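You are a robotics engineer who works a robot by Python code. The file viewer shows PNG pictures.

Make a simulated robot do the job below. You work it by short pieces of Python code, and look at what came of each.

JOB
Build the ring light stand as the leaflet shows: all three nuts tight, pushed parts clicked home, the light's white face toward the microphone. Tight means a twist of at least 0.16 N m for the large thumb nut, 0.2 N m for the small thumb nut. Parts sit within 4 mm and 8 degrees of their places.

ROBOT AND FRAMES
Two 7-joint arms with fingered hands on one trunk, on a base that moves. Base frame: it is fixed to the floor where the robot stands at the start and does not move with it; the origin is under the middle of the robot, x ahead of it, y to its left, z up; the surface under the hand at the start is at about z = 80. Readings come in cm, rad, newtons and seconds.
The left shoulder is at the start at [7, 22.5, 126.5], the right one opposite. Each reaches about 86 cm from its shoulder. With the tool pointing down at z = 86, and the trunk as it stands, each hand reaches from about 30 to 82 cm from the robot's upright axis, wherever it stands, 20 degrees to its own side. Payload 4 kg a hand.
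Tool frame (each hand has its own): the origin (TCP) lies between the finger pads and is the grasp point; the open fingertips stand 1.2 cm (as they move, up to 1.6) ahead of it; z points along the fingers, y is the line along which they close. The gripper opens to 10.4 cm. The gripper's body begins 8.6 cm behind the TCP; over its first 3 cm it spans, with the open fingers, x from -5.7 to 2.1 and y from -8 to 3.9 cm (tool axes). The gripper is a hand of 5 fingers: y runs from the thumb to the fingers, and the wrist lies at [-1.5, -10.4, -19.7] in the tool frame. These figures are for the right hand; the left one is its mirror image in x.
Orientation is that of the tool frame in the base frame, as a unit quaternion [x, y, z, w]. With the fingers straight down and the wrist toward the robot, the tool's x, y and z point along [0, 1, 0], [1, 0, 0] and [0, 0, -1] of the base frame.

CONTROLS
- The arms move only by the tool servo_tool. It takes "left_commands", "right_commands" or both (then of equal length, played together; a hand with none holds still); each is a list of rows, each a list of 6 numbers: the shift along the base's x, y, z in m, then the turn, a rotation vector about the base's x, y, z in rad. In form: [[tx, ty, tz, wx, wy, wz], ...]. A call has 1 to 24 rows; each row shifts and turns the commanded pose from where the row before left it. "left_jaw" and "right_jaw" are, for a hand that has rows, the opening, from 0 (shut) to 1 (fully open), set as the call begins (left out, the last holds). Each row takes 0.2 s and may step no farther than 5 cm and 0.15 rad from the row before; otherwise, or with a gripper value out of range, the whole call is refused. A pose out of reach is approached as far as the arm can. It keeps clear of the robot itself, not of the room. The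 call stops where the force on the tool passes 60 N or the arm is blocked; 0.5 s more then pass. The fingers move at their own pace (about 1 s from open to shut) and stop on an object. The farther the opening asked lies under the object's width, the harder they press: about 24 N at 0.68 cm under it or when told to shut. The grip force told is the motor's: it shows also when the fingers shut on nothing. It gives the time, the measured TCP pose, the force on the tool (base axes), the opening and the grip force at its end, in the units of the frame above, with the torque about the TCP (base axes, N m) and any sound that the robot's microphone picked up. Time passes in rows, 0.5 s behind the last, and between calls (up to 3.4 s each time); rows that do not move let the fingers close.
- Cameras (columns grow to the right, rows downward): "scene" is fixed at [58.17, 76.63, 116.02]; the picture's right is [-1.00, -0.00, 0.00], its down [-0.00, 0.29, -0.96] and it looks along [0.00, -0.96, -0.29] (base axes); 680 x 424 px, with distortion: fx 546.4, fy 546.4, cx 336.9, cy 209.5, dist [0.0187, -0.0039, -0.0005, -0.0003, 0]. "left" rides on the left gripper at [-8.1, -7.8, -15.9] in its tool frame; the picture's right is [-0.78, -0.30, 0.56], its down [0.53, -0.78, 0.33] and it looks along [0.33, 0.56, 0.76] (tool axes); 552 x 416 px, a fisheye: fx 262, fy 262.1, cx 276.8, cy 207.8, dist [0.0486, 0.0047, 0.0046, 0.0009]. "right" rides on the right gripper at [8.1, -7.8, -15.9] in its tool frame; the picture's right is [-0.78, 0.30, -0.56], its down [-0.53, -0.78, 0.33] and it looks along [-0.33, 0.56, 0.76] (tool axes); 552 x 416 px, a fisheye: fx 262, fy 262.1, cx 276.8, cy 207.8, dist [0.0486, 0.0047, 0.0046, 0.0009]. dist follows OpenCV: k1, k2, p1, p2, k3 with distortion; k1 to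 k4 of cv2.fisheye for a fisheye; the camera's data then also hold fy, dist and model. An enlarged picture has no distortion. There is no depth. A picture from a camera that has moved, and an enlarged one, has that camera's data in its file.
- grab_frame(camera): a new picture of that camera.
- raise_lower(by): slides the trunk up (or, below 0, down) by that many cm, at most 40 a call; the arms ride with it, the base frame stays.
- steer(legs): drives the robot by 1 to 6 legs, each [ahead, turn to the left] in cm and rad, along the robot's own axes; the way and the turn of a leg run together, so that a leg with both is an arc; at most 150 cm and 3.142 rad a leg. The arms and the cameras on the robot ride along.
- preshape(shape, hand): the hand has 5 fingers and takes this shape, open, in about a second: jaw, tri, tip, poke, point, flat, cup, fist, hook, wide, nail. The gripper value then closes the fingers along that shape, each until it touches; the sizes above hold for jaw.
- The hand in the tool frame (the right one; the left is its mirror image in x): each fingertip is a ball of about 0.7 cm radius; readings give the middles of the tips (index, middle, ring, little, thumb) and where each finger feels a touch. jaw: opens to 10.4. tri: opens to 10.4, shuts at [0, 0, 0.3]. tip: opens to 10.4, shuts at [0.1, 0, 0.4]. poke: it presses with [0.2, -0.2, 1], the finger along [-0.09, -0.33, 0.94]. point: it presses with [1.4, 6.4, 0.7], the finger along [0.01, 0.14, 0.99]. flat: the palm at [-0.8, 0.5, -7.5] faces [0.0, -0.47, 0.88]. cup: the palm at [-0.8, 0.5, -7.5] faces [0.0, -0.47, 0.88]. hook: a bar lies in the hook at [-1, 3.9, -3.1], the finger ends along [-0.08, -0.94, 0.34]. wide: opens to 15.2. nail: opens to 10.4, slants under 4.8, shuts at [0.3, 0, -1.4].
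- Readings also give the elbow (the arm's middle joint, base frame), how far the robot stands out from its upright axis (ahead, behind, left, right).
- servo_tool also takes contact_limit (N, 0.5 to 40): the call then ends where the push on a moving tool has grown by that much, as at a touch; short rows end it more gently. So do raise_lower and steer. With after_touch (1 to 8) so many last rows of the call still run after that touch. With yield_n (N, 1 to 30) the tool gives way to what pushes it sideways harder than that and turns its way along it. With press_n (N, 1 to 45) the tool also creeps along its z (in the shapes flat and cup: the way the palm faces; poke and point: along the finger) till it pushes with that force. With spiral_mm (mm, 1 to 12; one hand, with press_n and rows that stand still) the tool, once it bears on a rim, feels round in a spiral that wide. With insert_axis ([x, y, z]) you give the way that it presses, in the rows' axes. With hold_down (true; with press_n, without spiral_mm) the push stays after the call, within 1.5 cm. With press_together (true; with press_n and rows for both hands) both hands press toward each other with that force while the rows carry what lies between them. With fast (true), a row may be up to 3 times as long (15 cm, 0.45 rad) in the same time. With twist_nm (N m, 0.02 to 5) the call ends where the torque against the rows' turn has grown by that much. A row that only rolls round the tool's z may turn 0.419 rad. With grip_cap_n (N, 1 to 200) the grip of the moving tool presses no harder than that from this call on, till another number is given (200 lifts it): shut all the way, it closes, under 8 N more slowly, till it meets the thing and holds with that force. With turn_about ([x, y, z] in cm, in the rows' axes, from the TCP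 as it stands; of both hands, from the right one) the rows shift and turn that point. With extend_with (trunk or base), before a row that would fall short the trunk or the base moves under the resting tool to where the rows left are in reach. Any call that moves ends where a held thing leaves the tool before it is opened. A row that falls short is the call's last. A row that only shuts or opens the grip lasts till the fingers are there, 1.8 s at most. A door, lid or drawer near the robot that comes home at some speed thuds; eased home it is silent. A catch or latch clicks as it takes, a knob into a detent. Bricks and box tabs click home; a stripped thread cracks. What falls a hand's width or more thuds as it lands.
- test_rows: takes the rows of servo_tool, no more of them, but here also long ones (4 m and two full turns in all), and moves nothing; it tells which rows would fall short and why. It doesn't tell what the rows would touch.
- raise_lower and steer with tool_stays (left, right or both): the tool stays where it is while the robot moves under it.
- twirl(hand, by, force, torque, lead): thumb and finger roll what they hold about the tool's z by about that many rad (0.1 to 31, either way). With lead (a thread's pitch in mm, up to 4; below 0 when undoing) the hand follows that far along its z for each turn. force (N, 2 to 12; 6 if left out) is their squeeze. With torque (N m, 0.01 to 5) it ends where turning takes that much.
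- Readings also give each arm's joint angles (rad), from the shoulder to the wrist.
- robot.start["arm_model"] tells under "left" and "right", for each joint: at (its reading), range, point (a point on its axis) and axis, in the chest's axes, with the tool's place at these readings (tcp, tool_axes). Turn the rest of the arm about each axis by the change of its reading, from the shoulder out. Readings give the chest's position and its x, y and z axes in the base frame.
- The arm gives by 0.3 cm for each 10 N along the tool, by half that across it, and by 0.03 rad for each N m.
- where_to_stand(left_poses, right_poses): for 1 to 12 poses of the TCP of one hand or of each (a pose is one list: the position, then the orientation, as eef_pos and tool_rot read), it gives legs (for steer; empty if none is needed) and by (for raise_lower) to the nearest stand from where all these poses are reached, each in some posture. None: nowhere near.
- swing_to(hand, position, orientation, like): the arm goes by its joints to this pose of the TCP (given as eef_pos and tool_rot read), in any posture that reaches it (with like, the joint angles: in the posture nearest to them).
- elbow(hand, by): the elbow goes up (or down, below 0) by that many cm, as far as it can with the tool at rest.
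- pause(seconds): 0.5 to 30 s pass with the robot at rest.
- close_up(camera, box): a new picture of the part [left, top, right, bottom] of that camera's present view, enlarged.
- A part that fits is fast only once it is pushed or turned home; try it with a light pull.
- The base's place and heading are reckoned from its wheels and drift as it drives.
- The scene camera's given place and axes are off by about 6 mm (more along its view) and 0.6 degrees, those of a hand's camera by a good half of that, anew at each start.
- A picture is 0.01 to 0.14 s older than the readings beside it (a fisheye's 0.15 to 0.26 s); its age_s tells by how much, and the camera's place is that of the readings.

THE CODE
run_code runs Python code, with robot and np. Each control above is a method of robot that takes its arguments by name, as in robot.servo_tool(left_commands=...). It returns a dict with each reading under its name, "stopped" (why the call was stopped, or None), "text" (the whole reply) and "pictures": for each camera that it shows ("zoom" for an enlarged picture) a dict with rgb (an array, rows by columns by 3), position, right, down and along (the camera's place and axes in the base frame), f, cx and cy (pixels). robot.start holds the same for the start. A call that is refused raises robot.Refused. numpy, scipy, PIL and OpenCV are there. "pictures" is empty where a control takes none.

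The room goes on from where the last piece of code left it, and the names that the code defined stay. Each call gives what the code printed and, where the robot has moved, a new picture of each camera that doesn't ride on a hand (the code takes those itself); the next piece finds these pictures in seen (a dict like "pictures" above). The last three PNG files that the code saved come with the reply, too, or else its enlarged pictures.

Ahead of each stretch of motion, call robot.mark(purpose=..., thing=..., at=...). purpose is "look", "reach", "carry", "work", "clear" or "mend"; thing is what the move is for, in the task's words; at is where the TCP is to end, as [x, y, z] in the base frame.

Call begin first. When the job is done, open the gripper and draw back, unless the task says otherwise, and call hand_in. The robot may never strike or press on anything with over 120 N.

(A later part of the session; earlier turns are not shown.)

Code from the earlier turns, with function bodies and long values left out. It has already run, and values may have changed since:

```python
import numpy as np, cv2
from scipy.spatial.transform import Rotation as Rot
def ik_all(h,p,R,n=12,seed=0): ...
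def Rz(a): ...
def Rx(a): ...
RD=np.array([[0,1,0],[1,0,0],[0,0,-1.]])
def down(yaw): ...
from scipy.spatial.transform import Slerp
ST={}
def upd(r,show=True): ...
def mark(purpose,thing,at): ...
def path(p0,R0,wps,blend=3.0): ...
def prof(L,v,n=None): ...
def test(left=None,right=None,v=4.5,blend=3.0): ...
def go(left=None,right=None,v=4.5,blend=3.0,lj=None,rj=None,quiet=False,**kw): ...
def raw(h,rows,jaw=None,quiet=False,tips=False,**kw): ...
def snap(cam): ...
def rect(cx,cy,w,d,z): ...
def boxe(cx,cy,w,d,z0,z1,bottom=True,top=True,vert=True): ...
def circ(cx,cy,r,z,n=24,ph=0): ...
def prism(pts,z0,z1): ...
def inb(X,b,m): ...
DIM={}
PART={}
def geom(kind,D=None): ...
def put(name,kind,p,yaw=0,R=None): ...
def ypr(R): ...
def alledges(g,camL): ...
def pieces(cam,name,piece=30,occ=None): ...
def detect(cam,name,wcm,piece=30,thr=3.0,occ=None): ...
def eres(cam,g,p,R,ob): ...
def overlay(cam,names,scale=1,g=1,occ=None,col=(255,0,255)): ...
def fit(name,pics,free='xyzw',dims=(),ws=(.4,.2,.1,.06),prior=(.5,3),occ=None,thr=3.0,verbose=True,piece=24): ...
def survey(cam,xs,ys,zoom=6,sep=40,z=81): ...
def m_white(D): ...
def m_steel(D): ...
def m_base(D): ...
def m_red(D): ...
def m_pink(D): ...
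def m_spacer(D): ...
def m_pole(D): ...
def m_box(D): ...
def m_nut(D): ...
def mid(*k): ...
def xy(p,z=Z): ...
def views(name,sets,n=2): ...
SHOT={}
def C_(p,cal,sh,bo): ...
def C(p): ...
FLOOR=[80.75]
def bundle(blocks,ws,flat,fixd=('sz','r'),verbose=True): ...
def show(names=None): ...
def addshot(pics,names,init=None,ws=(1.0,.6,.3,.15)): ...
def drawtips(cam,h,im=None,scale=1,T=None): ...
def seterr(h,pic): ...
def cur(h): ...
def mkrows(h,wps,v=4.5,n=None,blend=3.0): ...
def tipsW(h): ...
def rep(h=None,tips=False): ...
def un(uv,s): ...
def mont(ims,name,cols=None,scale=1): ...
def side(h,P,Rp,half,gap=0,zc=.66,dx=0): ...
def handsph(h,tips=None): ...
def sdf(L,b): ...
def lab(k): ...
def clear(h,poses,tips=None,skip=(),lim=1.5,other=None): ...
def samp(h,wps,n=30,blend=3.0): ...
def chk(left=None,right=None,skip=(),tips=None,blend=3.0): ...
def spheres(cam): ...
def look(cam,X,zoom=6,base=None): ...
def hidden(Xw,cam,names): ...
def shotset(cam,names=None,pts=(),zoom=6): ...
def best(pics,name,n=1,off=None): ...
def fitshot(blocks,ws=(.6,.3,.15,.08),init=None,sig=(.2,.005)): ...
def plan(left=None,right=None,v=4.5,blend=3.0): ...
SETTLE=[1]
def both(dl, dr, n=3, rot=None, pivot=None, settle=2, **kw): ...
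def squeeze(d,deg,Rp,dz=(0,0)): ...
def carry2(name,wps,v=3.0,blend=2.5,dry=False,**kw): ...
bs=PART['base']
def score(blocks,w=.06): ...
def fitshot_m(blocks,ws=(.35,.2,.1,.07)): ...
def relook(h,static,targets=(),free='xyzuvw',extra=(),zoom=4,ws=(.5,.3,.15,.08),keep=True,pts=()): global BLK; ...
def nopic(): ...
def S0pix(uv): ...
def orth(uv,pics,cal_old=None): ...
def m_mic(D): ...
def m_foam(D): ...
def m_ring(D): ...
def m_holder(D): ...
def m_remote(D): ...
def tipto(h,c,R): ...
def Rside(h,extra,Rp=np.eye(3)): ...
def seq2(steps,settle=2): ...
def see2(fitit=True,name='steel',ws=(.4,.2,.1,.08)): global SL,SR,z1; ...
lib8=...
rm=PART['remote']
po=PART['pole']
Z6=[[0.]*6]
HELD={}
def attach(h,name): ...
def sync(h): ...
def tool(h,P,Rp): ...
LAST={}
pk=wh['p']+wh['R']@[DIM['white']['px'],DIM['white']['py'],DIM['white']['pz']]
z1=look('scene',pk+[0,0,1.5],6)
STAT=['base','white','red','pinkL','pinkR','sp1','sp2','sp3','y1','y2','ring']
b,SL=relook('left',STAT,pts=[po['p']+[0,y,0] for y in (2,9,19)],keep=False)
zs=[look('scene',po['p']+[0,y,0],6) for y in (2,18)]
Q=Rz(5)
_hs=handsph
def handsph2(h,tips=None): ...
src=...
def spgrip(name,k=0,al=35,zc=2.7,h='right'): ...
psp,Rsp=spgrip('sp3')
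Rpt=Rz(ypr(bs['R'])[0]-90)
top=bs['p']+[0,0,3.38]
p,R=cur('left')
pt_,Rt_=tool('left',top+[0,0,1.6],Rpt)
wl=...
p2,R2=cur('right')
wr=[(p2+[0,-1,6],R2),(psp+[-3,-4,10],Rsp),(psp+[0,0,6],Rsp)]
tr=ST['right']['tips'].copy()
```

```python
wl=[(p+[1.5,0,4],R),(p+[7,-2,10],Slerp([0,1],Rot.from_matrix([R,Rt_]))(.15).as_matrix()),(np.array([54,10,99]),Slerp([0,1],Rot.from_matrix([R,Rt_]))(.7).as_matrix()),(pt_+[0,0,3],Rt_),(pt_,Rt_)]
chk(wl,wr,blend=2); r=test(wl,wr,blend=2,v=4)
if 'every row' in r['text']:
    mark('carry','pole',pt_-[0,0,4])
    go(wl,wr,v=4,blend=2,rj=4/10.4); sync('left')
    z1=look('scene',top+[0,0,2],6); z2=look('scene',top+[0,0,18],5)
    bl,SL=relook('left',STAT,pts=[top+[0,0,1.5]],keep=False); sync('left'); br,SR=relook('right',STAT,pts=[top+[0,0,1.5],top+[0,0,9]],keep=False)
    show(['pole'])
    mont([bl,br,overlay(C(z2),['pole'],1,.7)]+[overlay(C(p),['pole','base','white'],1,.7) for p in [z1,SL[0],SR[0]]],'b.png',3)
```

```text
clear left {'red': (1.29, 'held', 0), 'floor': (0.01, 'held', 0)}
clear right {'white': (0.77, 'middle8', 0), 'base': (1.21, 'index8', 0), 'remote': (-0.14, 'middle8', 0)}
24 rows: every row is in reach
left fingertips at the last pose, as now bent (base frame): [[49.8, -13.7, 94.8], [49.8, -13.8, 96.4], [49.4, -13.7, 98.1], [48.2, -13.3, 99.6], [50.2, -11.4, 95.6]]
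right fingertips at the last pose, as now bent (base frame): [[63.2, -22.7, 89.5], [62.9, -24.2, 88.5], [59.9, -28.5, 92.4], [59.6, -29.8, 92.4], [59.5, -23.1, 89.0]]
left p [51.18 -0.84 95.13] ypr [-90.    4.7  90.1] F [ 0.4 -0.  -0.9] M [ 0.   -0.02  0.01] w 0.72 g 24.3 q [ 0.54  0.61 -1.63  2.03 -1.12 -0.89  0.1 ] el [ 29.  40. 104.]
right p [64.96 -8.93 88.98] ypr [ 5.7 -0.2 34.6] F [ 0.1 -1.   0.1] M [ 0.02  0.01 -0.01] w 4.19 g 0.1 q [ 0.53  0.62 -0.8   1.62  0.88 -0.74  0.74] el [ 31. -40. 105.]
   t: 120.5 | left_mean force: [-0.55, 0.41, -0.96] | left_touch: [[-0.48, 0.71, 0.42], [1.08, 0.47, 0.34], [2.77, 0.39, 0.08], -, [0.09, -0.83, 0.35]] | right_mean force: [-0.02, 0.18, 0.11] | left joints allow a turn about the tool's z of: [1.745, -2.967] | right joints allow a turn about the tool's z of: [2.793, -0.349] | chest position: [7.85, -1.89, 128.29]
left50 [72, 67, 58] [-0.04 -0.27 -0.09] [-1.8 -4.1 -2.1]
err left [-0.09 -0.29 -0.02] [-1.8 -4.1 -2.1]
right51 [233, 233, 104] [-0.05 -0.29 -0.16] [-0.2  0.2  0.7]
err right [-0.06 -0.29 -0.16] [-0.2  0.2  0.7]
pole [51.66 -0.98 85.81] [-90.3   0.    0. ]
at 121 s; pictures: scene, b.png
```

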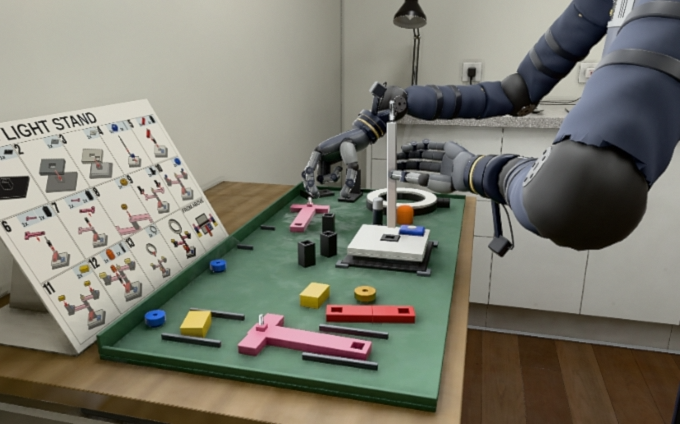

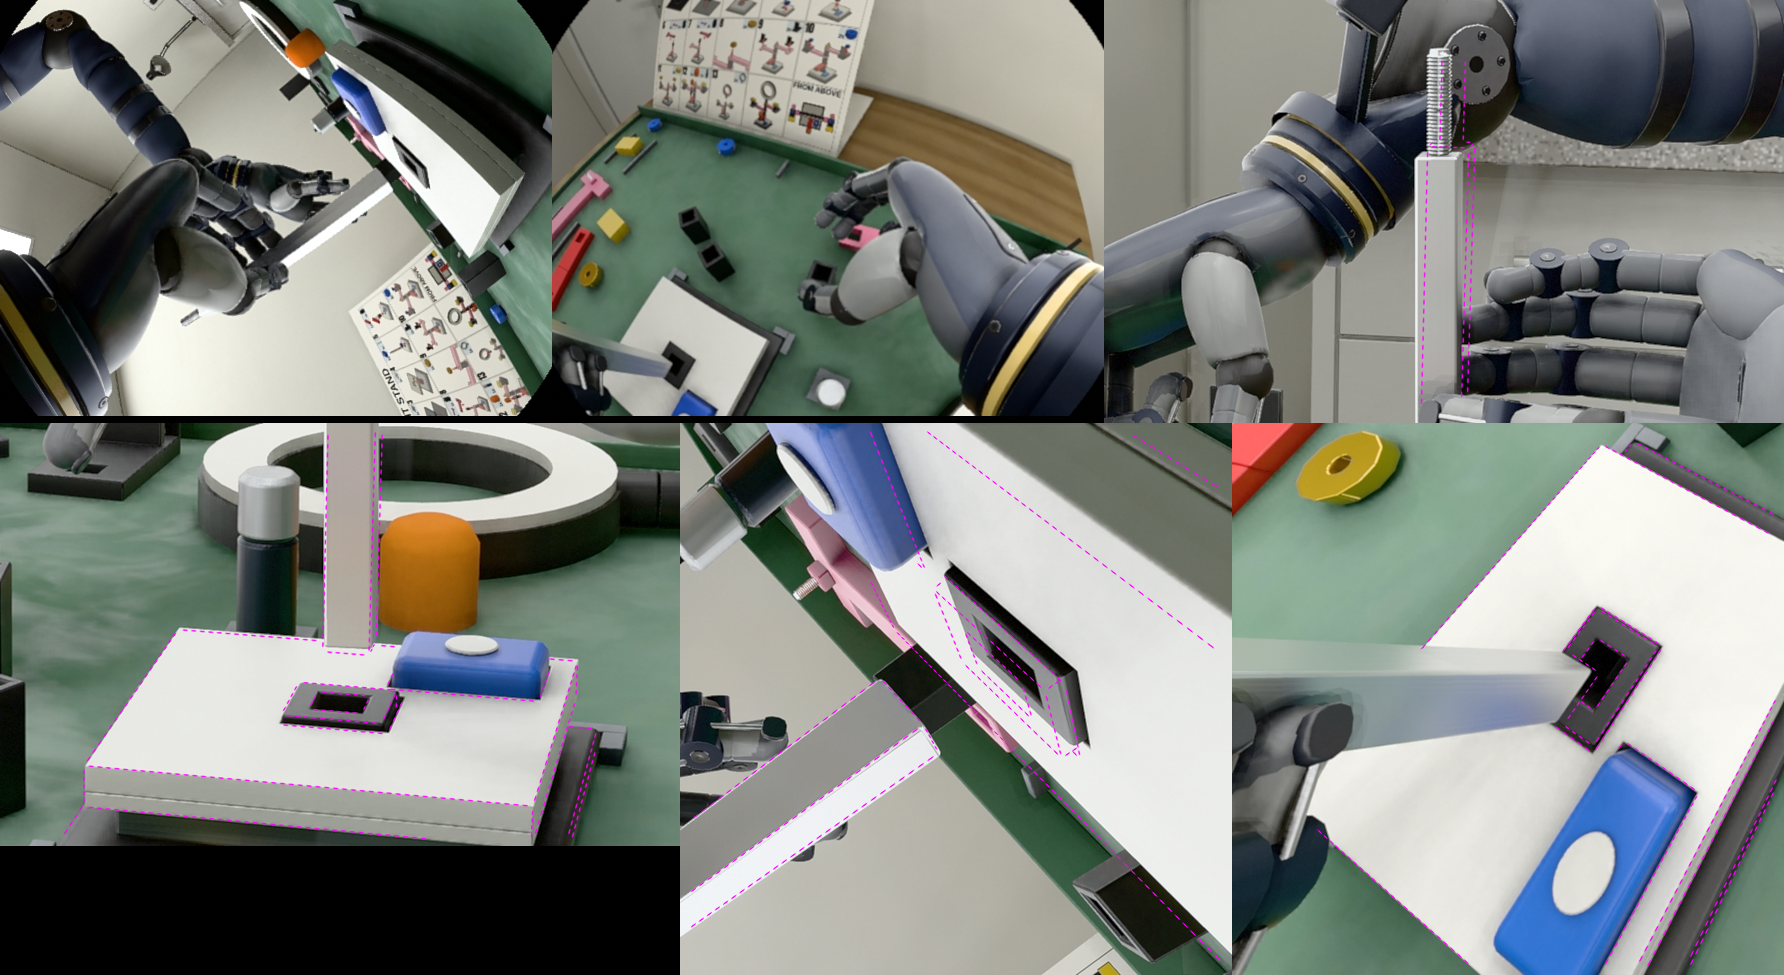

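```python
import io,contextlib
bl_=[(p,n) for n in STAT+['remote','mic','foam'] for p in best(SL,n,1)]+[(SL[0],'white'),(SL[0],'base')]
res=[]
for dz in (0.2,.45):
    for dy in (-.4,0,.3):
        with contextlib.redirect_stdout(io.StringIO()): fitshot(bl_,(.2,.1,.07),[0,dy,dz,0,0,0],sig=(.4,.005))
        res.append((score(bl_),SHOT[SL[0]['shot']].copy()))
res.sort(key=lambda r:-r[0]); print([round(r[0]) for r in res],res[0][1]); SHOT[SL[0]['shot']]=res[0][1]; seterr('left',SL[0]); sync('left')
for p in [z1,z2,SL[0],SR[0],SR[1]]: p.pop('g',None)
SR0=dict(SR[0]); SR0.pop('sph'); 
fit('pole',[z1,z2,SL[0],SR0],'xyzuvw',ws=(.3,.2,.1,.07),prior=(.5,3)); attach('left','pole'); print(HELD['left'][1],top)
mont([overlay(C(p),['pole','base','white'],1,.7) for p in [z1,SL[0],SR0]],'b.png',3)
```

```text
[221, 195, 165, 137, 131, 113] [ 0.181 -0.267  0.142 -0.003 -0.001 -0.004]
err left [ 0.14 -0.3   0.19] [-3.3 -1.4 -4.1]
pole [51.598 -0.812 86.018] ypr [-91.49   0.74  -1.54] {} n [29, 40, 31, 4] med [0.24, 0.23, 0.17, 0.72] sd [0.007 0.008 0.007 0.003 0.001 0.005]
[-9.433  0.479  0.338] [51.87  -0.687 84.211]
at 121 s; pictures: b.png
```

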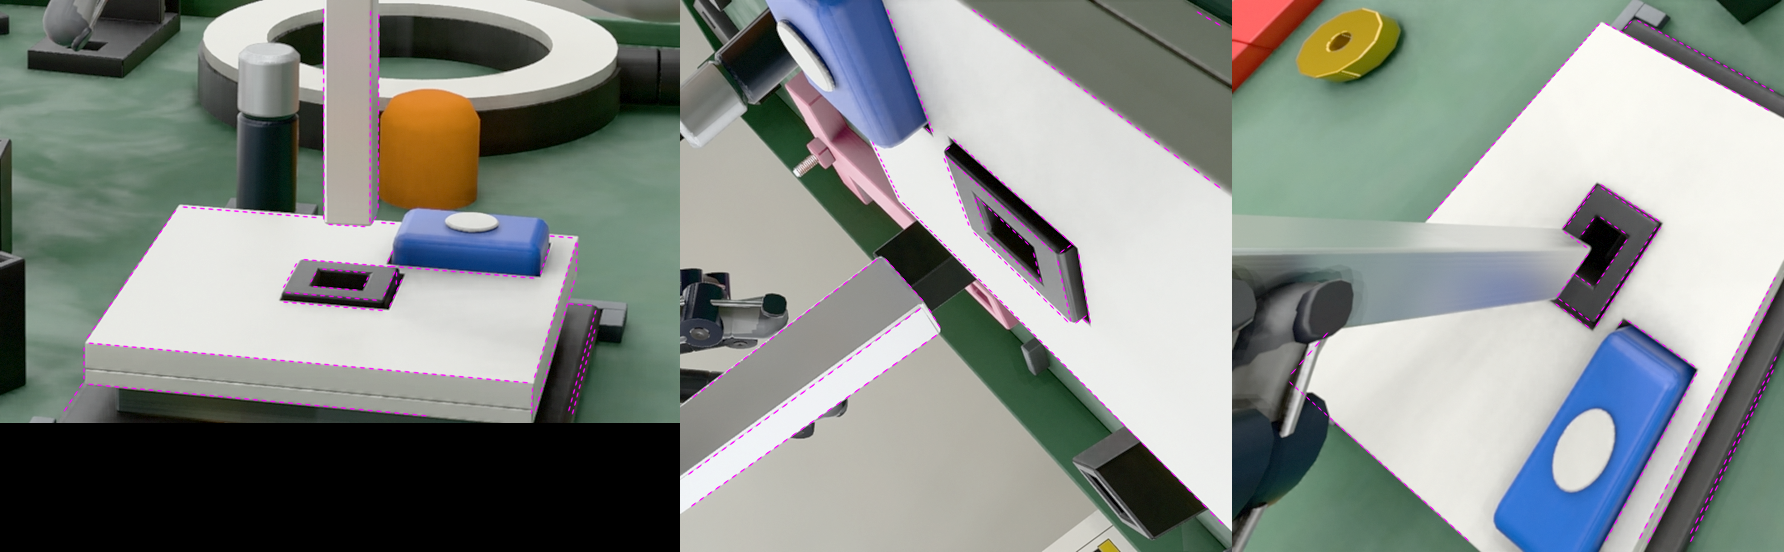

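```python
def prec(h,pics,static,dzs=(0,),ws=(.15,.1,.07)):
    # refit this hand's shot, starting from its last value
    bl=[(p,n) for n in static for p in best(pics,n,1)]; res=[]; i0=LAST.get(h,np.zeros(6))
    for d in [(0,0,0),(0,0,.2),(0,0,-.2),(0,.2,0),(0,-.2,0),(.2,0,0),(-.2,0,0)]:
        with contextlib.redirect_stdout(io.StringIO()): fitshot(bl,ws,i0+np.r_[d,0,0,0],sig=(.35,.005))
        res.append((score(bl),SHOT[pics[0]['shot']].copy()))
        if len(res)>=3 and sorted(r[0] for r in res)[-2]>.97*max(r[0] for r in res): break
    res.sort(key=lambda r:-r[0]); SHOT[pics[0]['shot']]=res[0][1]; LAST[h]=res[0][1].copy(); print([round(r[0]) for r in res],end=' '); seterr(h,pics[0])
def see(h,static,pts,zoom=4):
    b,pics=shotset(h,list(static),pts=pts,zoom=zoom)
    for p in pics: p['occ']=list(PART)
    prec(h,pics,static)
    if h in HELD: sync(h)
    return b,pics
LAST['left']=SHOT[SL[0]['shot']].copy()
sock=np.array([51.85,-.69,top[2]])
go([tool('left',sock+[0,0,.4],Rpt)],None,v=.7); sync('left')
z1=look('scene',top+[0,0,2],6); z2=look('scene',top+[0,0,16],5)
bl,SL=see('left',STAT+['remote','mic'],[top+[0,0,1]]); 
fit('pole',[z1,z2,SL[0]],'xyzuvw',ws=(.3,.2,.1,.07),prior=(.5,3)); attach('left','pole')
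zl=look('left',top+[0,0,.3],8); zl['shot']=SL[0]['shot']
mont([overlay(C(p),['pole','base','white'],1,.7) for p in [z1,zl]],'b.png',3)
```

```text
left p [51.36 -0.85 94.11] ypr [-89.    3.6  91.6] F [ 0.1  0.1 -1.2] M [-0.    0.01 -0.01] w 0.72 g 24.5 q [ 0.51  0.59 -1.63  1.96 -1.22 -0.91  0.17] el [ 28.  39. 103.]
   t: 121.6 | left_mean force: [0.28, -0.1, -0.84] | left_touch: [[-0.53, 0.75, 0.43], [1.04, 0.48, 0.4], [2.78, 0.35, 0.08], -, [0.17, -0.8, 0.31]] | right_mean force: [0.03, -0.19, -0.17] | left joints allow a turn about the tool's z of: [2.967, -2.793] | chest position: [7.85, -1.89, 128.28]
[167, 165, 156, 103, 74] err left [ 0.13 -0.35  0.22] [-3.6 -3.7 -7.3]
pole [51.946 -0.686 84.652] ypr [-87.88  -0.5    0.05] {} n [35, 39, 39] med [0.75, 0.57, 0.3] sd [0.009 0.01  0.008 0.002 0.001 0.007]
at 122 s; pictures: scene, b.png
```

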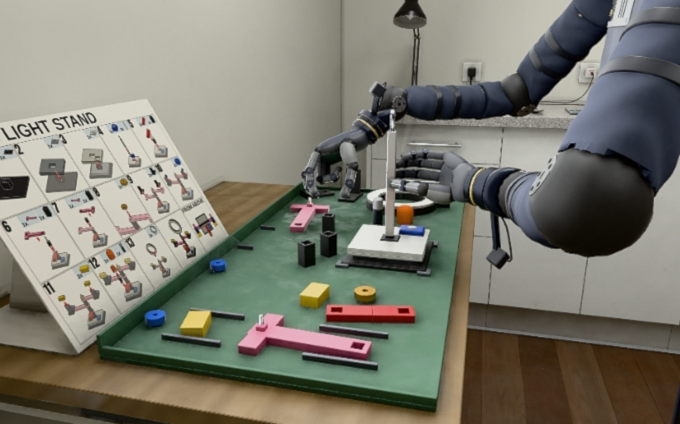

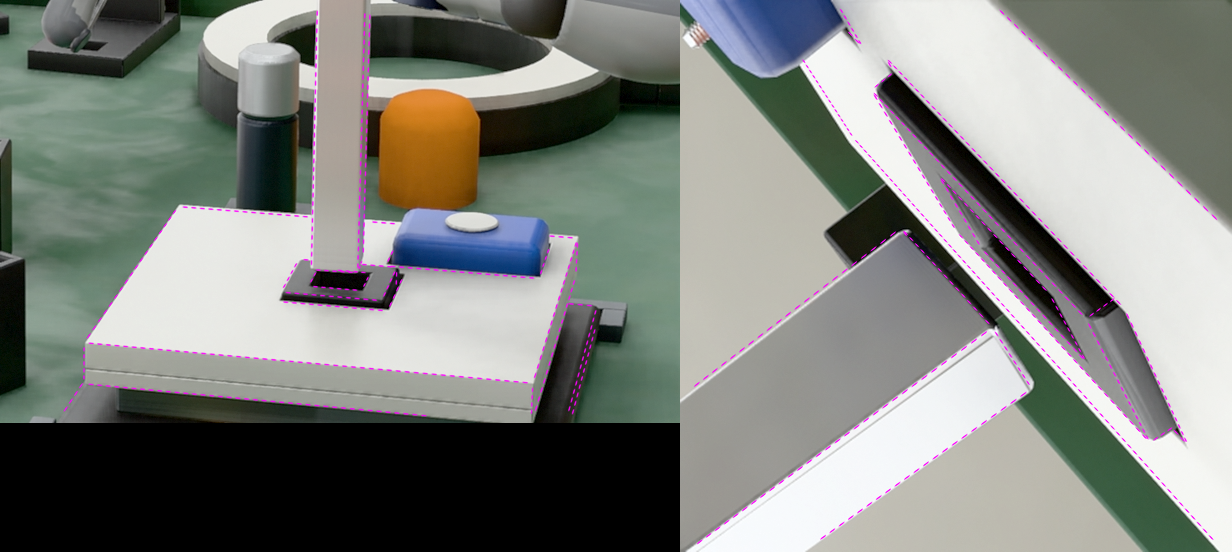

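```python
po['R']=Rz(-1.4)@po['R']; attach('left','pole')
sock=np.array([51.87,-.69,top[2]]); z0=cur('left')[0][2]
go([tool('left',sock+[0,0,.2],Rpt),tool('left',sock+[0,0,-3.4],Rpt)],None,v=.5,blend=.05,contact_limit=6); sync('left'); print('foot',po['p'])
z1=look('scene',top+[0,0,2],6); z2=look('scene',top+[0,0,16],5)
fit('pole',[z1,z2],'xzv',ws=(.3,.2,.1,.07),prior=(.5,3))
mont([overlay(C(p),['pole','base','white'],1,.7) for p in [z1,z2]],'b.png',3)
```

```text
left p [51.24 -0.97 91.24] ypr [-90.2   4.1  91.7] F [-0.3  1.9  0.4] M [0.04 0.03 0.  ] w 0.78 g 24.1 q [ 0.5   0.57 -1.66  1.87 -1.29 -0.89  0.26] el [ 29.  39. 103.]
   t: 124.1 | left_touch: [[-0.38, 0.61, 0.44], [1.08, 0.52, 0.3], [2.79, 0.39, 0.14], -, [0.07, -0.82, 0.27]] | left joints allow a turn about the tool's z of: [3.142, -2.618] | chest position: [7.9, -1.75, 128.38] | heard: snap | stopped in row 10 (left hand): the force on the tool changed by as much as was asked; the commanded pose now lies on the row's line, as far along as the tool got
foot [51.829 -0.677 81.754]
pole [51.804 -0.677 81.777] ypr [-90.33   0.08  -0.17] {} n [26, 32] med [0.49, 0.53] sd [0.012 0.02  0.001]
at 124 s; pictures: scene, b.png
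```

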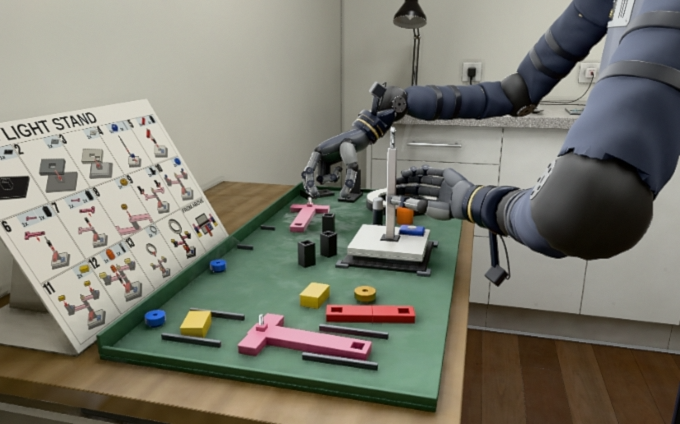

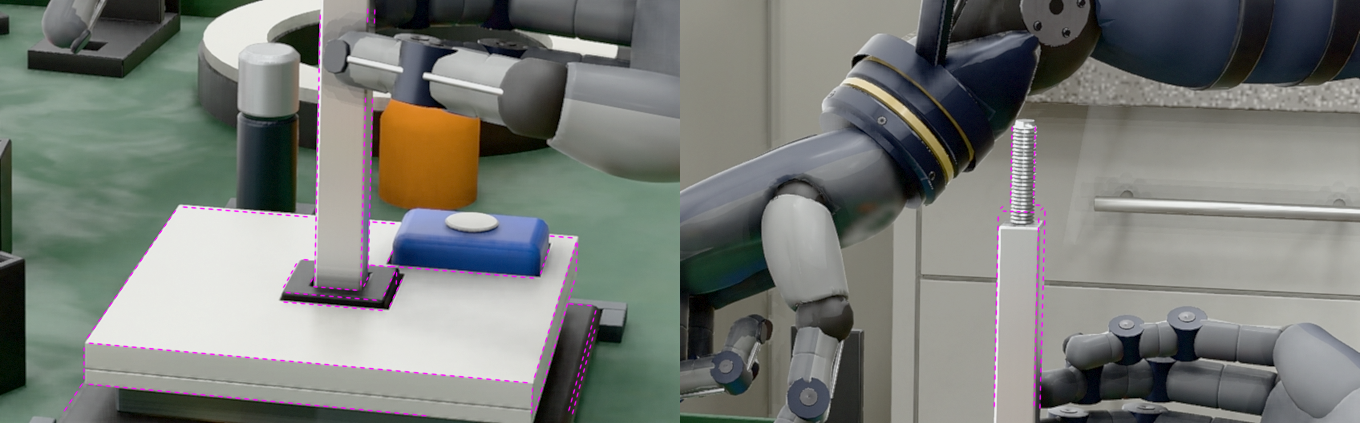

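```python
mark('work','pole',cur('left')[0])
z0=cur('left')[0][2]
raw('left',[[0,0,0]]*6,press_n=14,insert_axis=[0,0,-1]); print('sank',z0-cur('left')[0][2])
za=look('scene',top+[0,0,16],6)
raw('left',[[0,0,.15]]*8,contact_limit=6); print('rise',cur('left')[0][2]-z0)
zb=look('scene',top+[0,0,16],6)
mont([overlay(C(p),['pole'],1,.8) for p in [za,zb]],'b.png',3)
```

```text
left p [51.15 -0.97 90.97] ypr [-89.9   3.8  92.2] F [-1.9  3.3 14.2] M [-0.03 -0.03 -0.02] w 0.76 g 23.9 q [ 0.5   0.56 -1.66  1.85 -1.32 -0.89  0.29] el [ 29.  38. 102.]
   t: 125.6 | left_mean force: [-0.56, 2.78, 10.08] | left_touch: [[-0.46, 0.66, 0.47], [1.09, 0.48, 0.28], [2.8, 0.41, 0.08], -, [0.14, -0.91, 0.23]] | right_mean force: [0.04, 0.03, -0.02] | left joints allow a turn about the tool's z of: [3.142, -2.618] | chest position: [7.7, -1.74, 128.26]
sank 0.269999999999996
left p [51.28 -0.94 91.42] ypr [-90.1   4.2  91.7] F [-1.5  1.1 -1.7] M [ 0.04 -0.02  0.02] w 0.71 g 24.0 q [ 0.5   0.57 -1.65  1.88 -1.3  -0.88  0.26] el [ 28.  39. 103.]
   t: 128.0 | left_touch: [[-0.65, 0.64, 0.38], [1.11, 0.55, 0.3], [2.77, 0.36, 0.08], -, [-0.02, -0.75, 0.29]] | left joints allow a turn about the tool's z of: [3.142, -2.618] | chest position: [7.94, -1.84, 128.48] | stopped in row 8 (left hand): the force on the tool changed by as much as was asked; the commanded pose now lies on the row's line, as far along as the tool got
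rise 0.18000000000000682
at 128 s; pictures: scene, b.png
```

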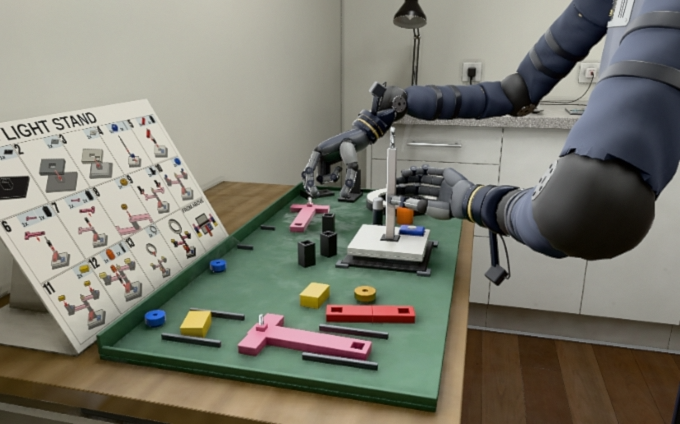

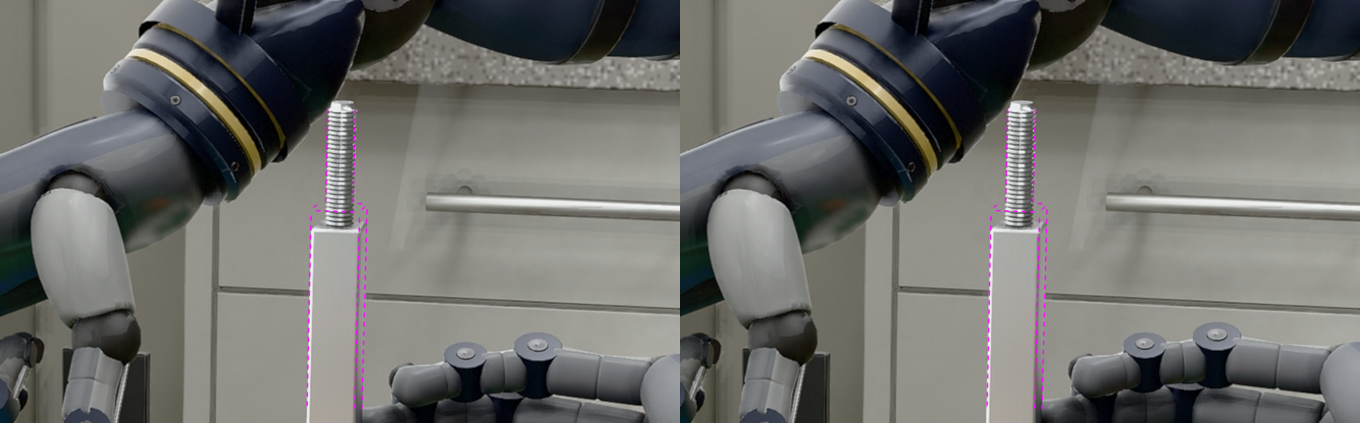

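```python
del HELD['left']; DIM['pole'].update(t=18.35,sz=21.93); put('pole','pole',[51.83,-.69,81.5],-.3); po=PART['pole']
rd=PART['red']; show(['red','sp3'])
def armgrip(name,h,d,yawoff,zc=.78,tipz=.38):
    pt=PART[name]; R=down(ypr(pt['R'])[0]+yawoff); return pt['p']+pt['R']@[d,0,0]+[0,0,zc+tipz],R
prd,Rrd=armgrip('red','left',7.8,90)
p,R=cur('left')
wl=[(p+[-4,1,.5],R),(np.array([48,12,97]),Slerp([0,1],Rot.from_matrix([R,down(0)]))(.6).as_matrix()),(np.array([53,22,94]),down(20)),(prd+[0,0,6],Rrd)]
tl=ST['left']['tips'].copy(); tl[:4,1]=2.9; tl[4,1]=-2.9
chk(wl,None,tips=tl); r=test(wl+[(prd,Rrd)],None)
for cz in [128.4,134,138]: print(cz,*ik_all('left',prd-[8,0,cz],Rrd,8))
```

```text
red [46.35 21.68 80.83] [12.2  0.   0. ]
sp3 [65.13 -8.69 80.83] [5.7 0.  0. ]
clear left {'pole': (1.22, 'thumb8', 0), 'floor': (0.64, 'cam', 0)}
34 rows: every row is in reach
left fingertips at the last pose, as now bent (base frame): [[58.5, 11.4, 81.4], [56.8, 11.5, 81.5], [55.1, 11.4, 81.7], [53.6, 11.3, 82.9], [58.0, 9.2, 81.5]]
128.4 0.0 0.09 [ 0.22 -0.2  -0.08  1.54 -0.83 -1.91  1.69] [ 16.  16. -31.]
134 0.0 0.18 [ 0.22 -0.12 -0.14  1.37 -0.7  -1.83  1.86] [ 16.  18. -31.]
138 0.0 0.26 [ 0.24 -0.07 -0.21  1.22 -0.61 -1.75  1.98] [ 17.  20. -31.]
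at 128 s; pictures: scene
```

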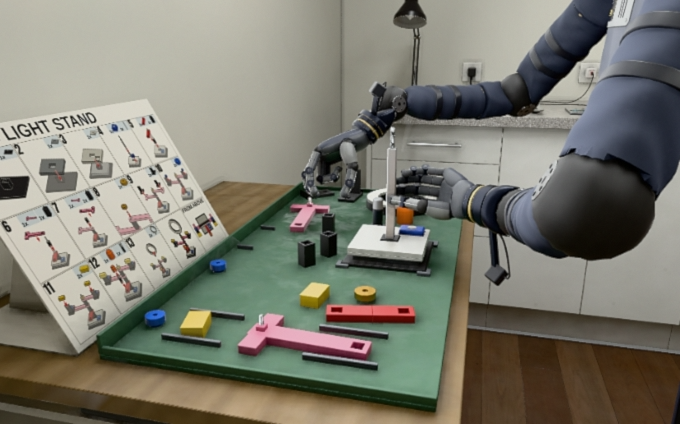

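```python
mark('clear','pole',p+[-4,1,.5])
raw('left',[[0,0,0]]*2,jaw=4.6/10.4,quiet=True)
mark('reach','red arm',prd)
SETTLE[0]=0; go(wl,None,v=4.7,quiet=True); SETTLE[0]=2
upd(robot.preshape(shape='tri',hand='left')); upd(robot.pause(seconds=.5)); rep(None,True)
LAST['left']=np.array([0,-.2,-.1,0,0,0])
bl,SL=see('left',['red','pinkL','y1','y2','white','base'],[rd['p']+rd['R']@[6,0,1]])
sp=PART['sp3']; br,SR=see('right',['base','white','sp1','sp2','sp3','pinkR','y2'],[sp['p']+[0,0,3]])
fit('red',SL[:2],'xyw',ws=(.2,.1,.07)); fit('sp3',[SR[0],look('scene',sp['p']+[0,0,2],6)],'xyw',ws=(.2,.1,.07))
mont([bl,overlay(C(SL[0]),list(PART),1,.8),overlay(C(SR[0]),list(PART),1,.6)],'b.png',3)
```

```text
left p [53.85 23.32 88.04] ypr [101.5   0.8  -0.2] F [-0.3 -0.6  0.1] M [-0.01  0.03  0.  ] w 10.4 g 0.1 q [ 1.2   0.6  -1.72  1.69  1.08 -1.89  2.95] el [ 41.  39. 118.]
  tips [[-0.83, 5.77, 0.33], [0.93, 5.92, 0.41], [2.5, -0.7, -5.49], [3.58, -0.83, -6.17], [0.01, -5.93, 0.17]]
right p [64.82 -8.97 89.05] ypr [ 5.8 -0.2 34.7] F [0.2 0.3 0. ] M [-0.    0.01 -0.01] w 4.19 g 0.0 q [ 0.53  0.62 -0.8   1.62  0.88 -0.74  0.74] el [ 31. -40. 105.]
  tips [[0.91, 2.77, 0.39], [-0.88, 2.68, 0.42], [-2.54, -0.71, -5.48], [-3.57, -0.79, -6.11], [0.0, -2.93, 0.26]]
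   t: 140.2 | left_mean force: [-0.21, 0.09, -0.11] | right_mean force: [0.13, -0.2, 0.28] | chest position: [7.93, -1.84, 128.48]
[177, 177, 177] err left [-0.06 -0.13 -0.09] [ 0.6  0.6 -2.1]
[163, 163, 163] err right [-0.03 -0.3  -0.19] [0.9 0.1 0.6]
red [46.35  21.686 80.831] ypr [12.22  0.    0.  ] {} n [63, 1] med [0.13, 0.88] sd [0.006 0.009 0.001]
sp3 [65.122 -8.658 80.831] ypr [5.07 0.   0.  ] {} n [28, 12] med [0.48, 0.11] sd [0.008 0.008 0.01 ]
at 140 s; pictures: scene, b.png
```

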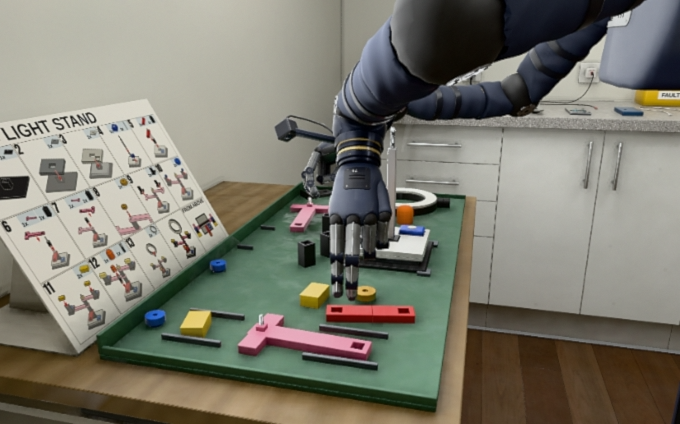

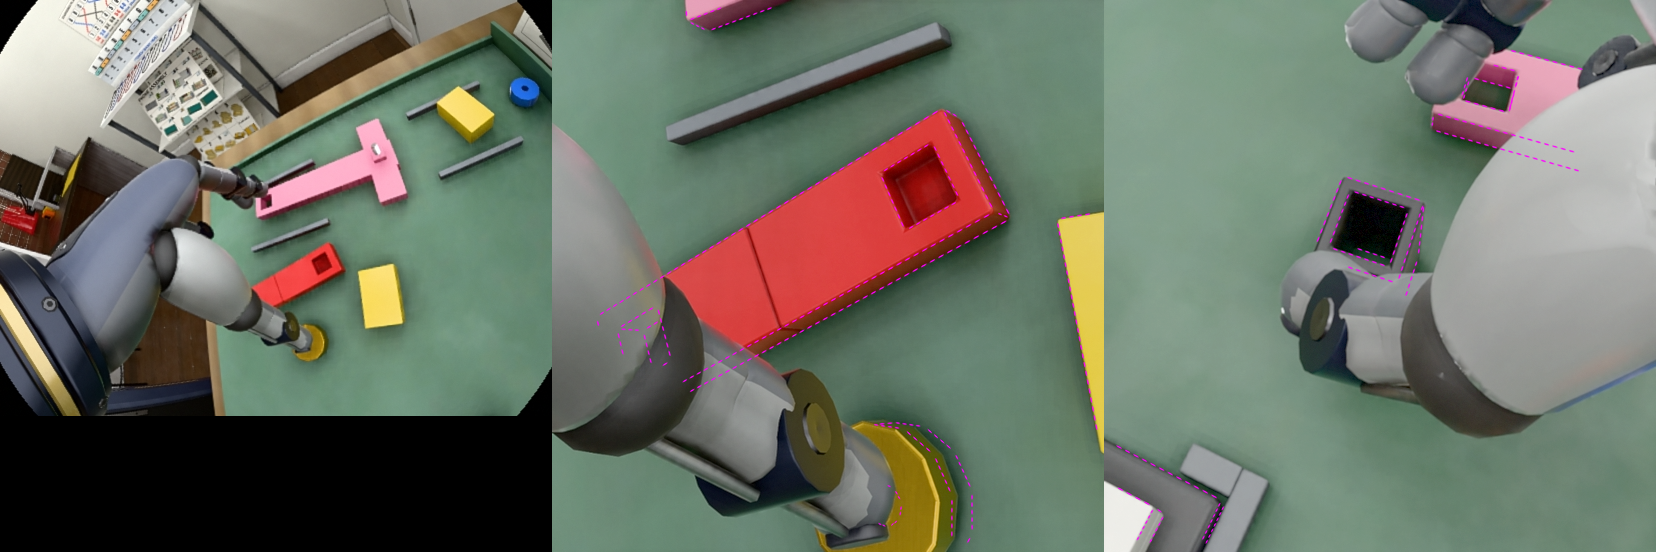

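```python
prd,Rrd=armgrip('red','left',7.8,90); psp,Rsp=spgrip('sp3')
wl=[(prd+[0,0,2.5],Rrd),(prd,Rrd)]; wr=[(psp+[0,0,2],Rsp),(psp,Rsp)]
tl=ST['left']['tips'].copy(); tl[[0,1,4],1]=[2.9,2.9,-2.9]; clear('left',samp('left',wl)[12:],tl); clear('right',samp('right',wr))
r=test(wl,wr,v=1.6)
if 'every row' in r['text']:
    mark('reach','red arm and first spacer',prd)
    go(wl,wr,v=1.6,lj=4.4/10.4,rj=3.8/10.4,quiet=True); rep(None,True)
    print((tipsW('left')-rd['p'])[[0,1,4]]@rd['R'],(tipsW('right')-sp['p'])[[0,1,4]]@sp['R'])
    zl=look('left',prd,4); zl['shot']=SL[0]['shot']; zr=look('right',psp,4); zr['shot']=SR[0]['shot']
    mont([drawtips(C(zl),'left',overlay(C(zl),['red'],1,.7)),drawtips(C(zr),'right',overlay(C(zr),['sp3'],1,.7))],'b.png')
```

```text
clear left {'red': (0.76, 'thumb8', 17), 'nutL': (1.07, 'thumb7', 17), 'floor': (0.05, 'middle8', 17), 'rail2': (0.31, 'middle7', 17)}
clear right {'sp3': (0.9, 'middle8', 19), 'floor': (1.46, 'middle8', 29)}
8 rows: every row is in reach
left fingertips at the last pose, as now bent (base frame): [[59.0, 16.1, 81.8], [57.3, 16.2, 81.7], [55.6, 9.6, 87.6], [54.5, 9.5, 88.3], [58.0, 4.3, 81.9]]
right fingertips at the last pose, as now bent (base frame): [[64.4, -22.9, 84.3], [64.1, -24.3, 83.3], [60.1, -28.5, 87.2], [59.8, -29.8, 87.1], [58.7, -22.9, 83.8]]
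left p [54.09 23.41 82.08] ypr [102.2  -0.    0. ] F [ 0.2 -0.1  1.2] M [ 0.01 -0.01  0.02] w 4.46 g 0.1 q [ 1.12  0.52 -1.77  1.53  1.02 -1.78  2.93] el [ 41.  38. 116.]
  tips [[-0.81, 2.9, 0.41], [0.93, 2.88, 0.3], [2.5, -0.7, -5.49], [3.62, -0.88, -6.18], [0.04, -3.04, 0.37]]
right p [65.24 -8.84 83.74] ypr [ 5.4 -0.3 34.8] F [-0.5 -0.3 -0.4] M [ 0.01 -0.02  0.  ] w 3.92 g 0.1 q [ 0.5   0.56 -0.84  1.47  0.89 -0.62  0.65] el [ 30. -39. 104.]
  tips [[0.96, 2.59, 0.39], [-0.93, 2.57, 0.4], [-2.54, -0.71, -5.48], [-3.57, -0.79, -6.11], [-0.06, -2.72, 0.27]]
   t: 141.9 | left_mean force: [-0.03, 0.21, -0.11] | right_mean force: [0.13, -0.14, -0.08] | left joints allow a turn about the tool's z of: [6.283, -0.349] | right joints allow a turn about the tool's z of: [2.443, -0.175] | chest position: [7.92, -1.87, 128.59]
[[ 8.739  2.95   0.841]
 [ 6.999  2.929  0.952]
 [ 7.891 -2.99   0.878]] [[ 2.687  0.833  3.152]
 [ 2.68  -0.713  2.065]
 [-2.616 -0.099  2.643]]
at 142 s; pictures: scene, b.png
```

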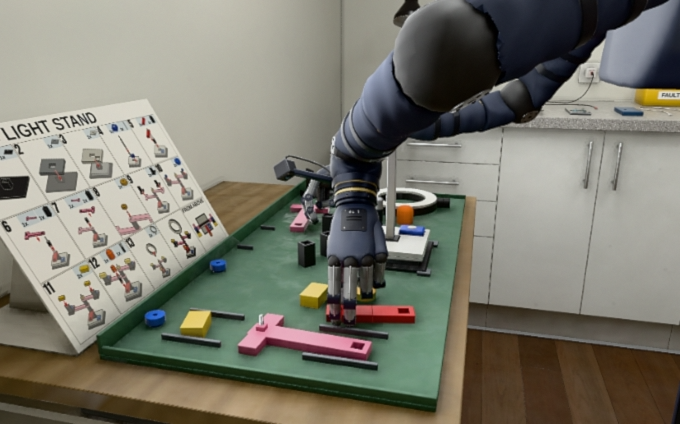

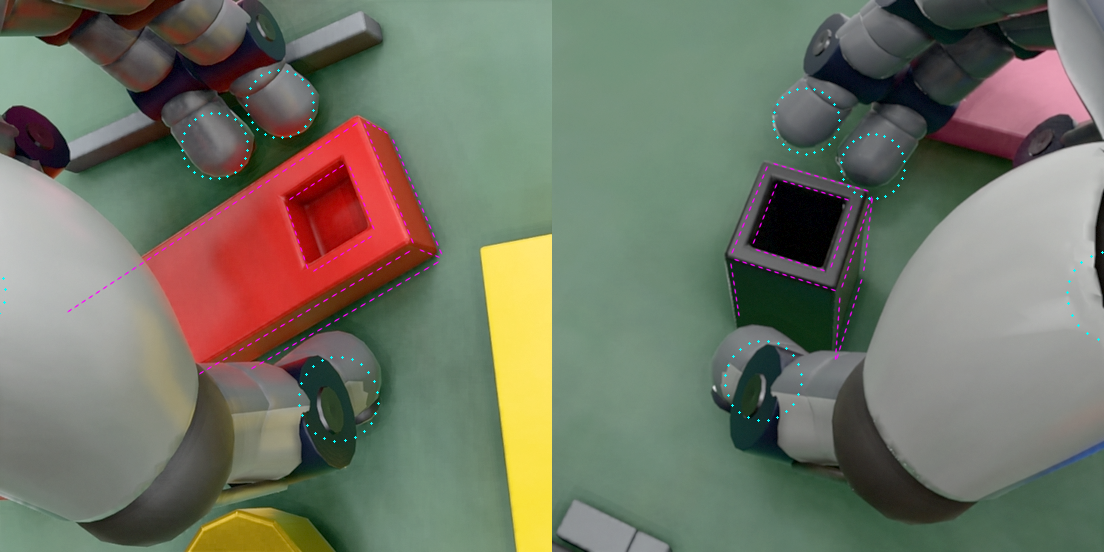

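```python
upd(robot.servo_tool(left_commands=[[0,0,-.001,0,0,0],[0.]*6],right_commands=Z6*2,left_jaw=0,right_jaw=0)); rep(None,True)
bl,SL=see('left',['pinkL','y1','y2','white','base'],[rd['p']+rd['R']@[8,0,1]]); br,SR=see('right',['base','white','sp1','sp2','pinkR','y2'],[sp['p']+[0,0,3]])
fit('red',SL[:1],'xyw',ws=(.3,.15,.07)); fit('sp3',SR[:1],'xyw',ws=(.3,.15,.07)); attach('left','red'); attach('right','sp3'); print(HELD['left'][1],HELD['right'][1])
PX,PY=po['p'][:2]; Rst=Rz(-.3); STUD=103.45
wr=[tool('right',sp['p']+[0,0,8],sp['R']),tool('right',[58,-6,STUD+2.5],Rst),tool('right',[PX,PY,STUD+2.5],Rst),tool('right',[PX,PY,STUD+.6],Rst)]
p,R=cur('left')
wl=[(p+[0,0,6],R),(np.array([52,22,95]),down(10)),(np.array([42,16,102]),down(-90))]
chk(wl,wr); r=test(wl,wr); nopic()
```

```text
left p [54.03 23.39 81.86] ypr [102.2  -0.    0. ] F [ 0.1 -0.1  0.6] M [-0.01 -0.02 -0.03] w 2.61 g 0.6 q [ 1.12  0.52 -1.77  1.52  1.02 -1.78  2.93] el [ 41.  37. 115.]
  tips [[-0.71, 2.19, 0.36], [0.92, 2.13, 0.36], [2.5, -0.7, -5.49], [3.62, -0.88, -6.18], [-0.06, -1.96, 0.36]]
right p [65.25 -8.85 83.77] ypr [ 5.4 -0.3 34.8] F [ 0.6 -0.4 -0.3] M [-0.03 -0.02 -0.01] w 2.5 g 0.0 q [ 0.5   0.56 -0.84  1.47  0.89 -0.62  0.65] el [ 30. -39. 104.]
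  tips [[0.88, 1.8, 0.33], [-0.87, 1.87, 0.49], [-2.54, -0.71, -5.48], [-3.57, -0.79, -6.11], [0.0, -2.0, 0.33]]
   t: 142.8 | left_touch: [[-0.86, 1.53, 0.42], [0.85, 1.57, 0.35], -, -, [-0.13, -1.74, 0.59]] | left joints allow a turn about the tool's z of: [6.283, -0.349] | right joints allow a turn about the tool's z of: [2.443, -0.175] | chest position: [7.92, -1.87, 128.59]
[142, 141, 35] err left [ 0.05 -0.21 -0.24] [-1.1 -0.1 -0.9]
[161, 161, 131, 100, 87] err right [-0.01 -0.4  -0.18] [-1.1 -1.6  0.8]
red [46.351 21.702 80.831] ypr [12.18  0.    0.  ] {} n [43] med [0.42] sd [0.008 0.021 0.003]
sp3 [65.146 -8.664 80.831] ypr [5.37 0.   0.  ] {} n [36] med [0.49] sd [0.007 0.006 0.009]
[7.954 0.094 0.88 ] [-1.435 -0.128  2.588]
clear left {'floor': (-0.23, 'thumb8', 0), 'rail2': (0.79, 'middle7', 0)}
clear right {'pole': (0.73, 'held', 29), 'floor': (0.0, 'held', 0)}
30 rows: every row is in reach
left fingertips at the last pose, as now bent (base frame): [[43.3, 4.2, 101.9], [45.0, 3.8, 101.9], [47.2, 6.1, 107.8], [48.3, 5.9, 108.5], [45.0, 7.9, 101.9]]
right fingertips at the last pose, as now bent (base frame): [[52.2, -12.1, 107.5], [51.9, -13.5, 106.5], [48.5, -17.5, 110.4], [48.0, -18.7, 110.3], [48.6, -12.0, 107.1]]
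at 143 s; pictures: scene
```

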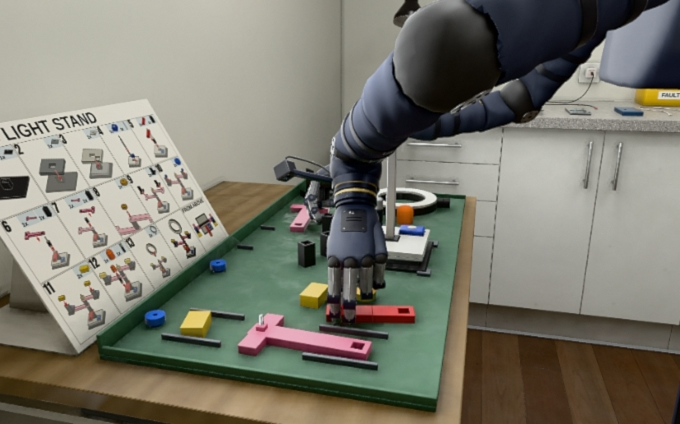

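```python
upd(robot.servo_tool(left_commands=Z6,right_commands=Z6,left_jaw=0,right_jaw=0)); rep(None,True)
if ST['left']['g']>15 and ST['right']['g']>15:
    mark('carry','first spacer',tool('right',[PX,PY,84.25],Rst)[0])
    go(wl,wr,v=4.7); sync('left'); sync('right')
    z1=look('scene',[PX,PY,STUD+.5],6)
    bl,SL=see('left',['base','white','pole','sp1','sp2','y2','pinkR','ring'],[[PX,PY,STUD+1]]); br,SR=see('right',['base','white','pole','sp1','sp2','y2','pinkR','pinkL'],[[PX,PY,STUD+1]])
    mont([bl,br]+[overlay(C(p),['sp3','pole','red'],1,.6) for p in [z1,SL[0],SR[0]]],'b.png',3)
```

```text
left p [54.14 23.32 81.7 ] ypr [102.3   0.1   0. ] F [-0.1  0.2 -0.4] M [-0.    0.01  0.04] w 2.28 g 24.1 q [ 1.12  0.52 -1.77  1.52  1.02 -1.78  2.93] el [ 41.  37. 115.]
  tips [[-0.79, 2.03, 0.41], [0.89, 1.97, 0.29], [2.57, -0.79, -6.06], [3.54, -0.74, -6.69], [0.08, -1.71, 0.33]]
right p [65.28 -8.94 83.79] ypr [ 5.4 -0.4 34.7] F [ 0.8 -0.4  0.9] M [ 0.03 -0.03  0.01] w 1.87 g 24.2 q [ 0.5   0.56 -0.84  1.47  0.89 -0.62  0.65] el [ 30. -39. 104.]
  tips [[0.82, 1.52, 0.39], [-0.93, 1.4, 0.25], [-2.52, -0.7, -5.86], [-3.6, -0.89, -6.57], [-0.03, -1.56, 0.21]]
   t: 143.6 | left_mean force: [0.08, 0.24, 0.4] | left_touch: [[-0.8, 1.57, 0.35], [0.87, 1.59, 0.32], -, -, [-0.02, -1.24, 0.27]] | right_mean force: [-0.05, -0.09, 0.2] | right_touch: [[0.74, 1.14, 0.36], [-0.93, 0.97, 0.34], -, -, [-0.01, -1.21, 0.21]] | left joints allow a turn about the tool's z of: [6.283, -0.349] | right joints allow a turn about the tool's z of: [2.443, -0.175] | chest position: [7.92, -1.87, 128.59]
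left p [ 42.08  15.92 102.14] ypr [-90.1  -0.2   0. ] F [-0.4  0.2  0.1] M [-0.01 -0.02  0.  ] w 2.27 g 23.7 q [ 1.81  1.18 -2.09  2.31  1.84 -0.73 -0.67] el [ 29.  52. 131.]
right p [ 51.92  -1.02 107.16] ypr [-0.1 -0.3 34.8] F [-0.8  0.3 -0.5] M [-0.01  0.03  0.03] w 1.64 g 24.1 q [ 0.64  0.54 -0.81  2.35  0.55 -1.46  1.42] el [ 34. -38. 106.]
   t: 150.0 | left_mean force: [-0.32, 0.05, 0.26] | left_touch: [[-0.83, 1.49, 0.43], [0.91, 1.5, 0.23], -, -, [-0.01, -1.3, 0.26]] | right_mean force: [0.49, -0.23, -0.4] | right_touch: [[0.95, 0.93, 0.46], [-0.92, 1.03, 0.27], -, -, [-0.02, -1.13, 0.15]] | left joints allow a turn about the tool's z of: [3.316, -0.524] | right joints allow a turn about the tool's z of: [1.396, -1.047] | chest position: [7.85, -1.73, 128.31]
[110, 110, 48] err left [-0.03 -0.3  -0.06] [-1.3 -1.5  1.6]
[138, 136, 125] err right [-0.02 -0.35 -0.07] [-1.5  1.1 -0.6]
at 150 s; pictures: scene, b.png
```

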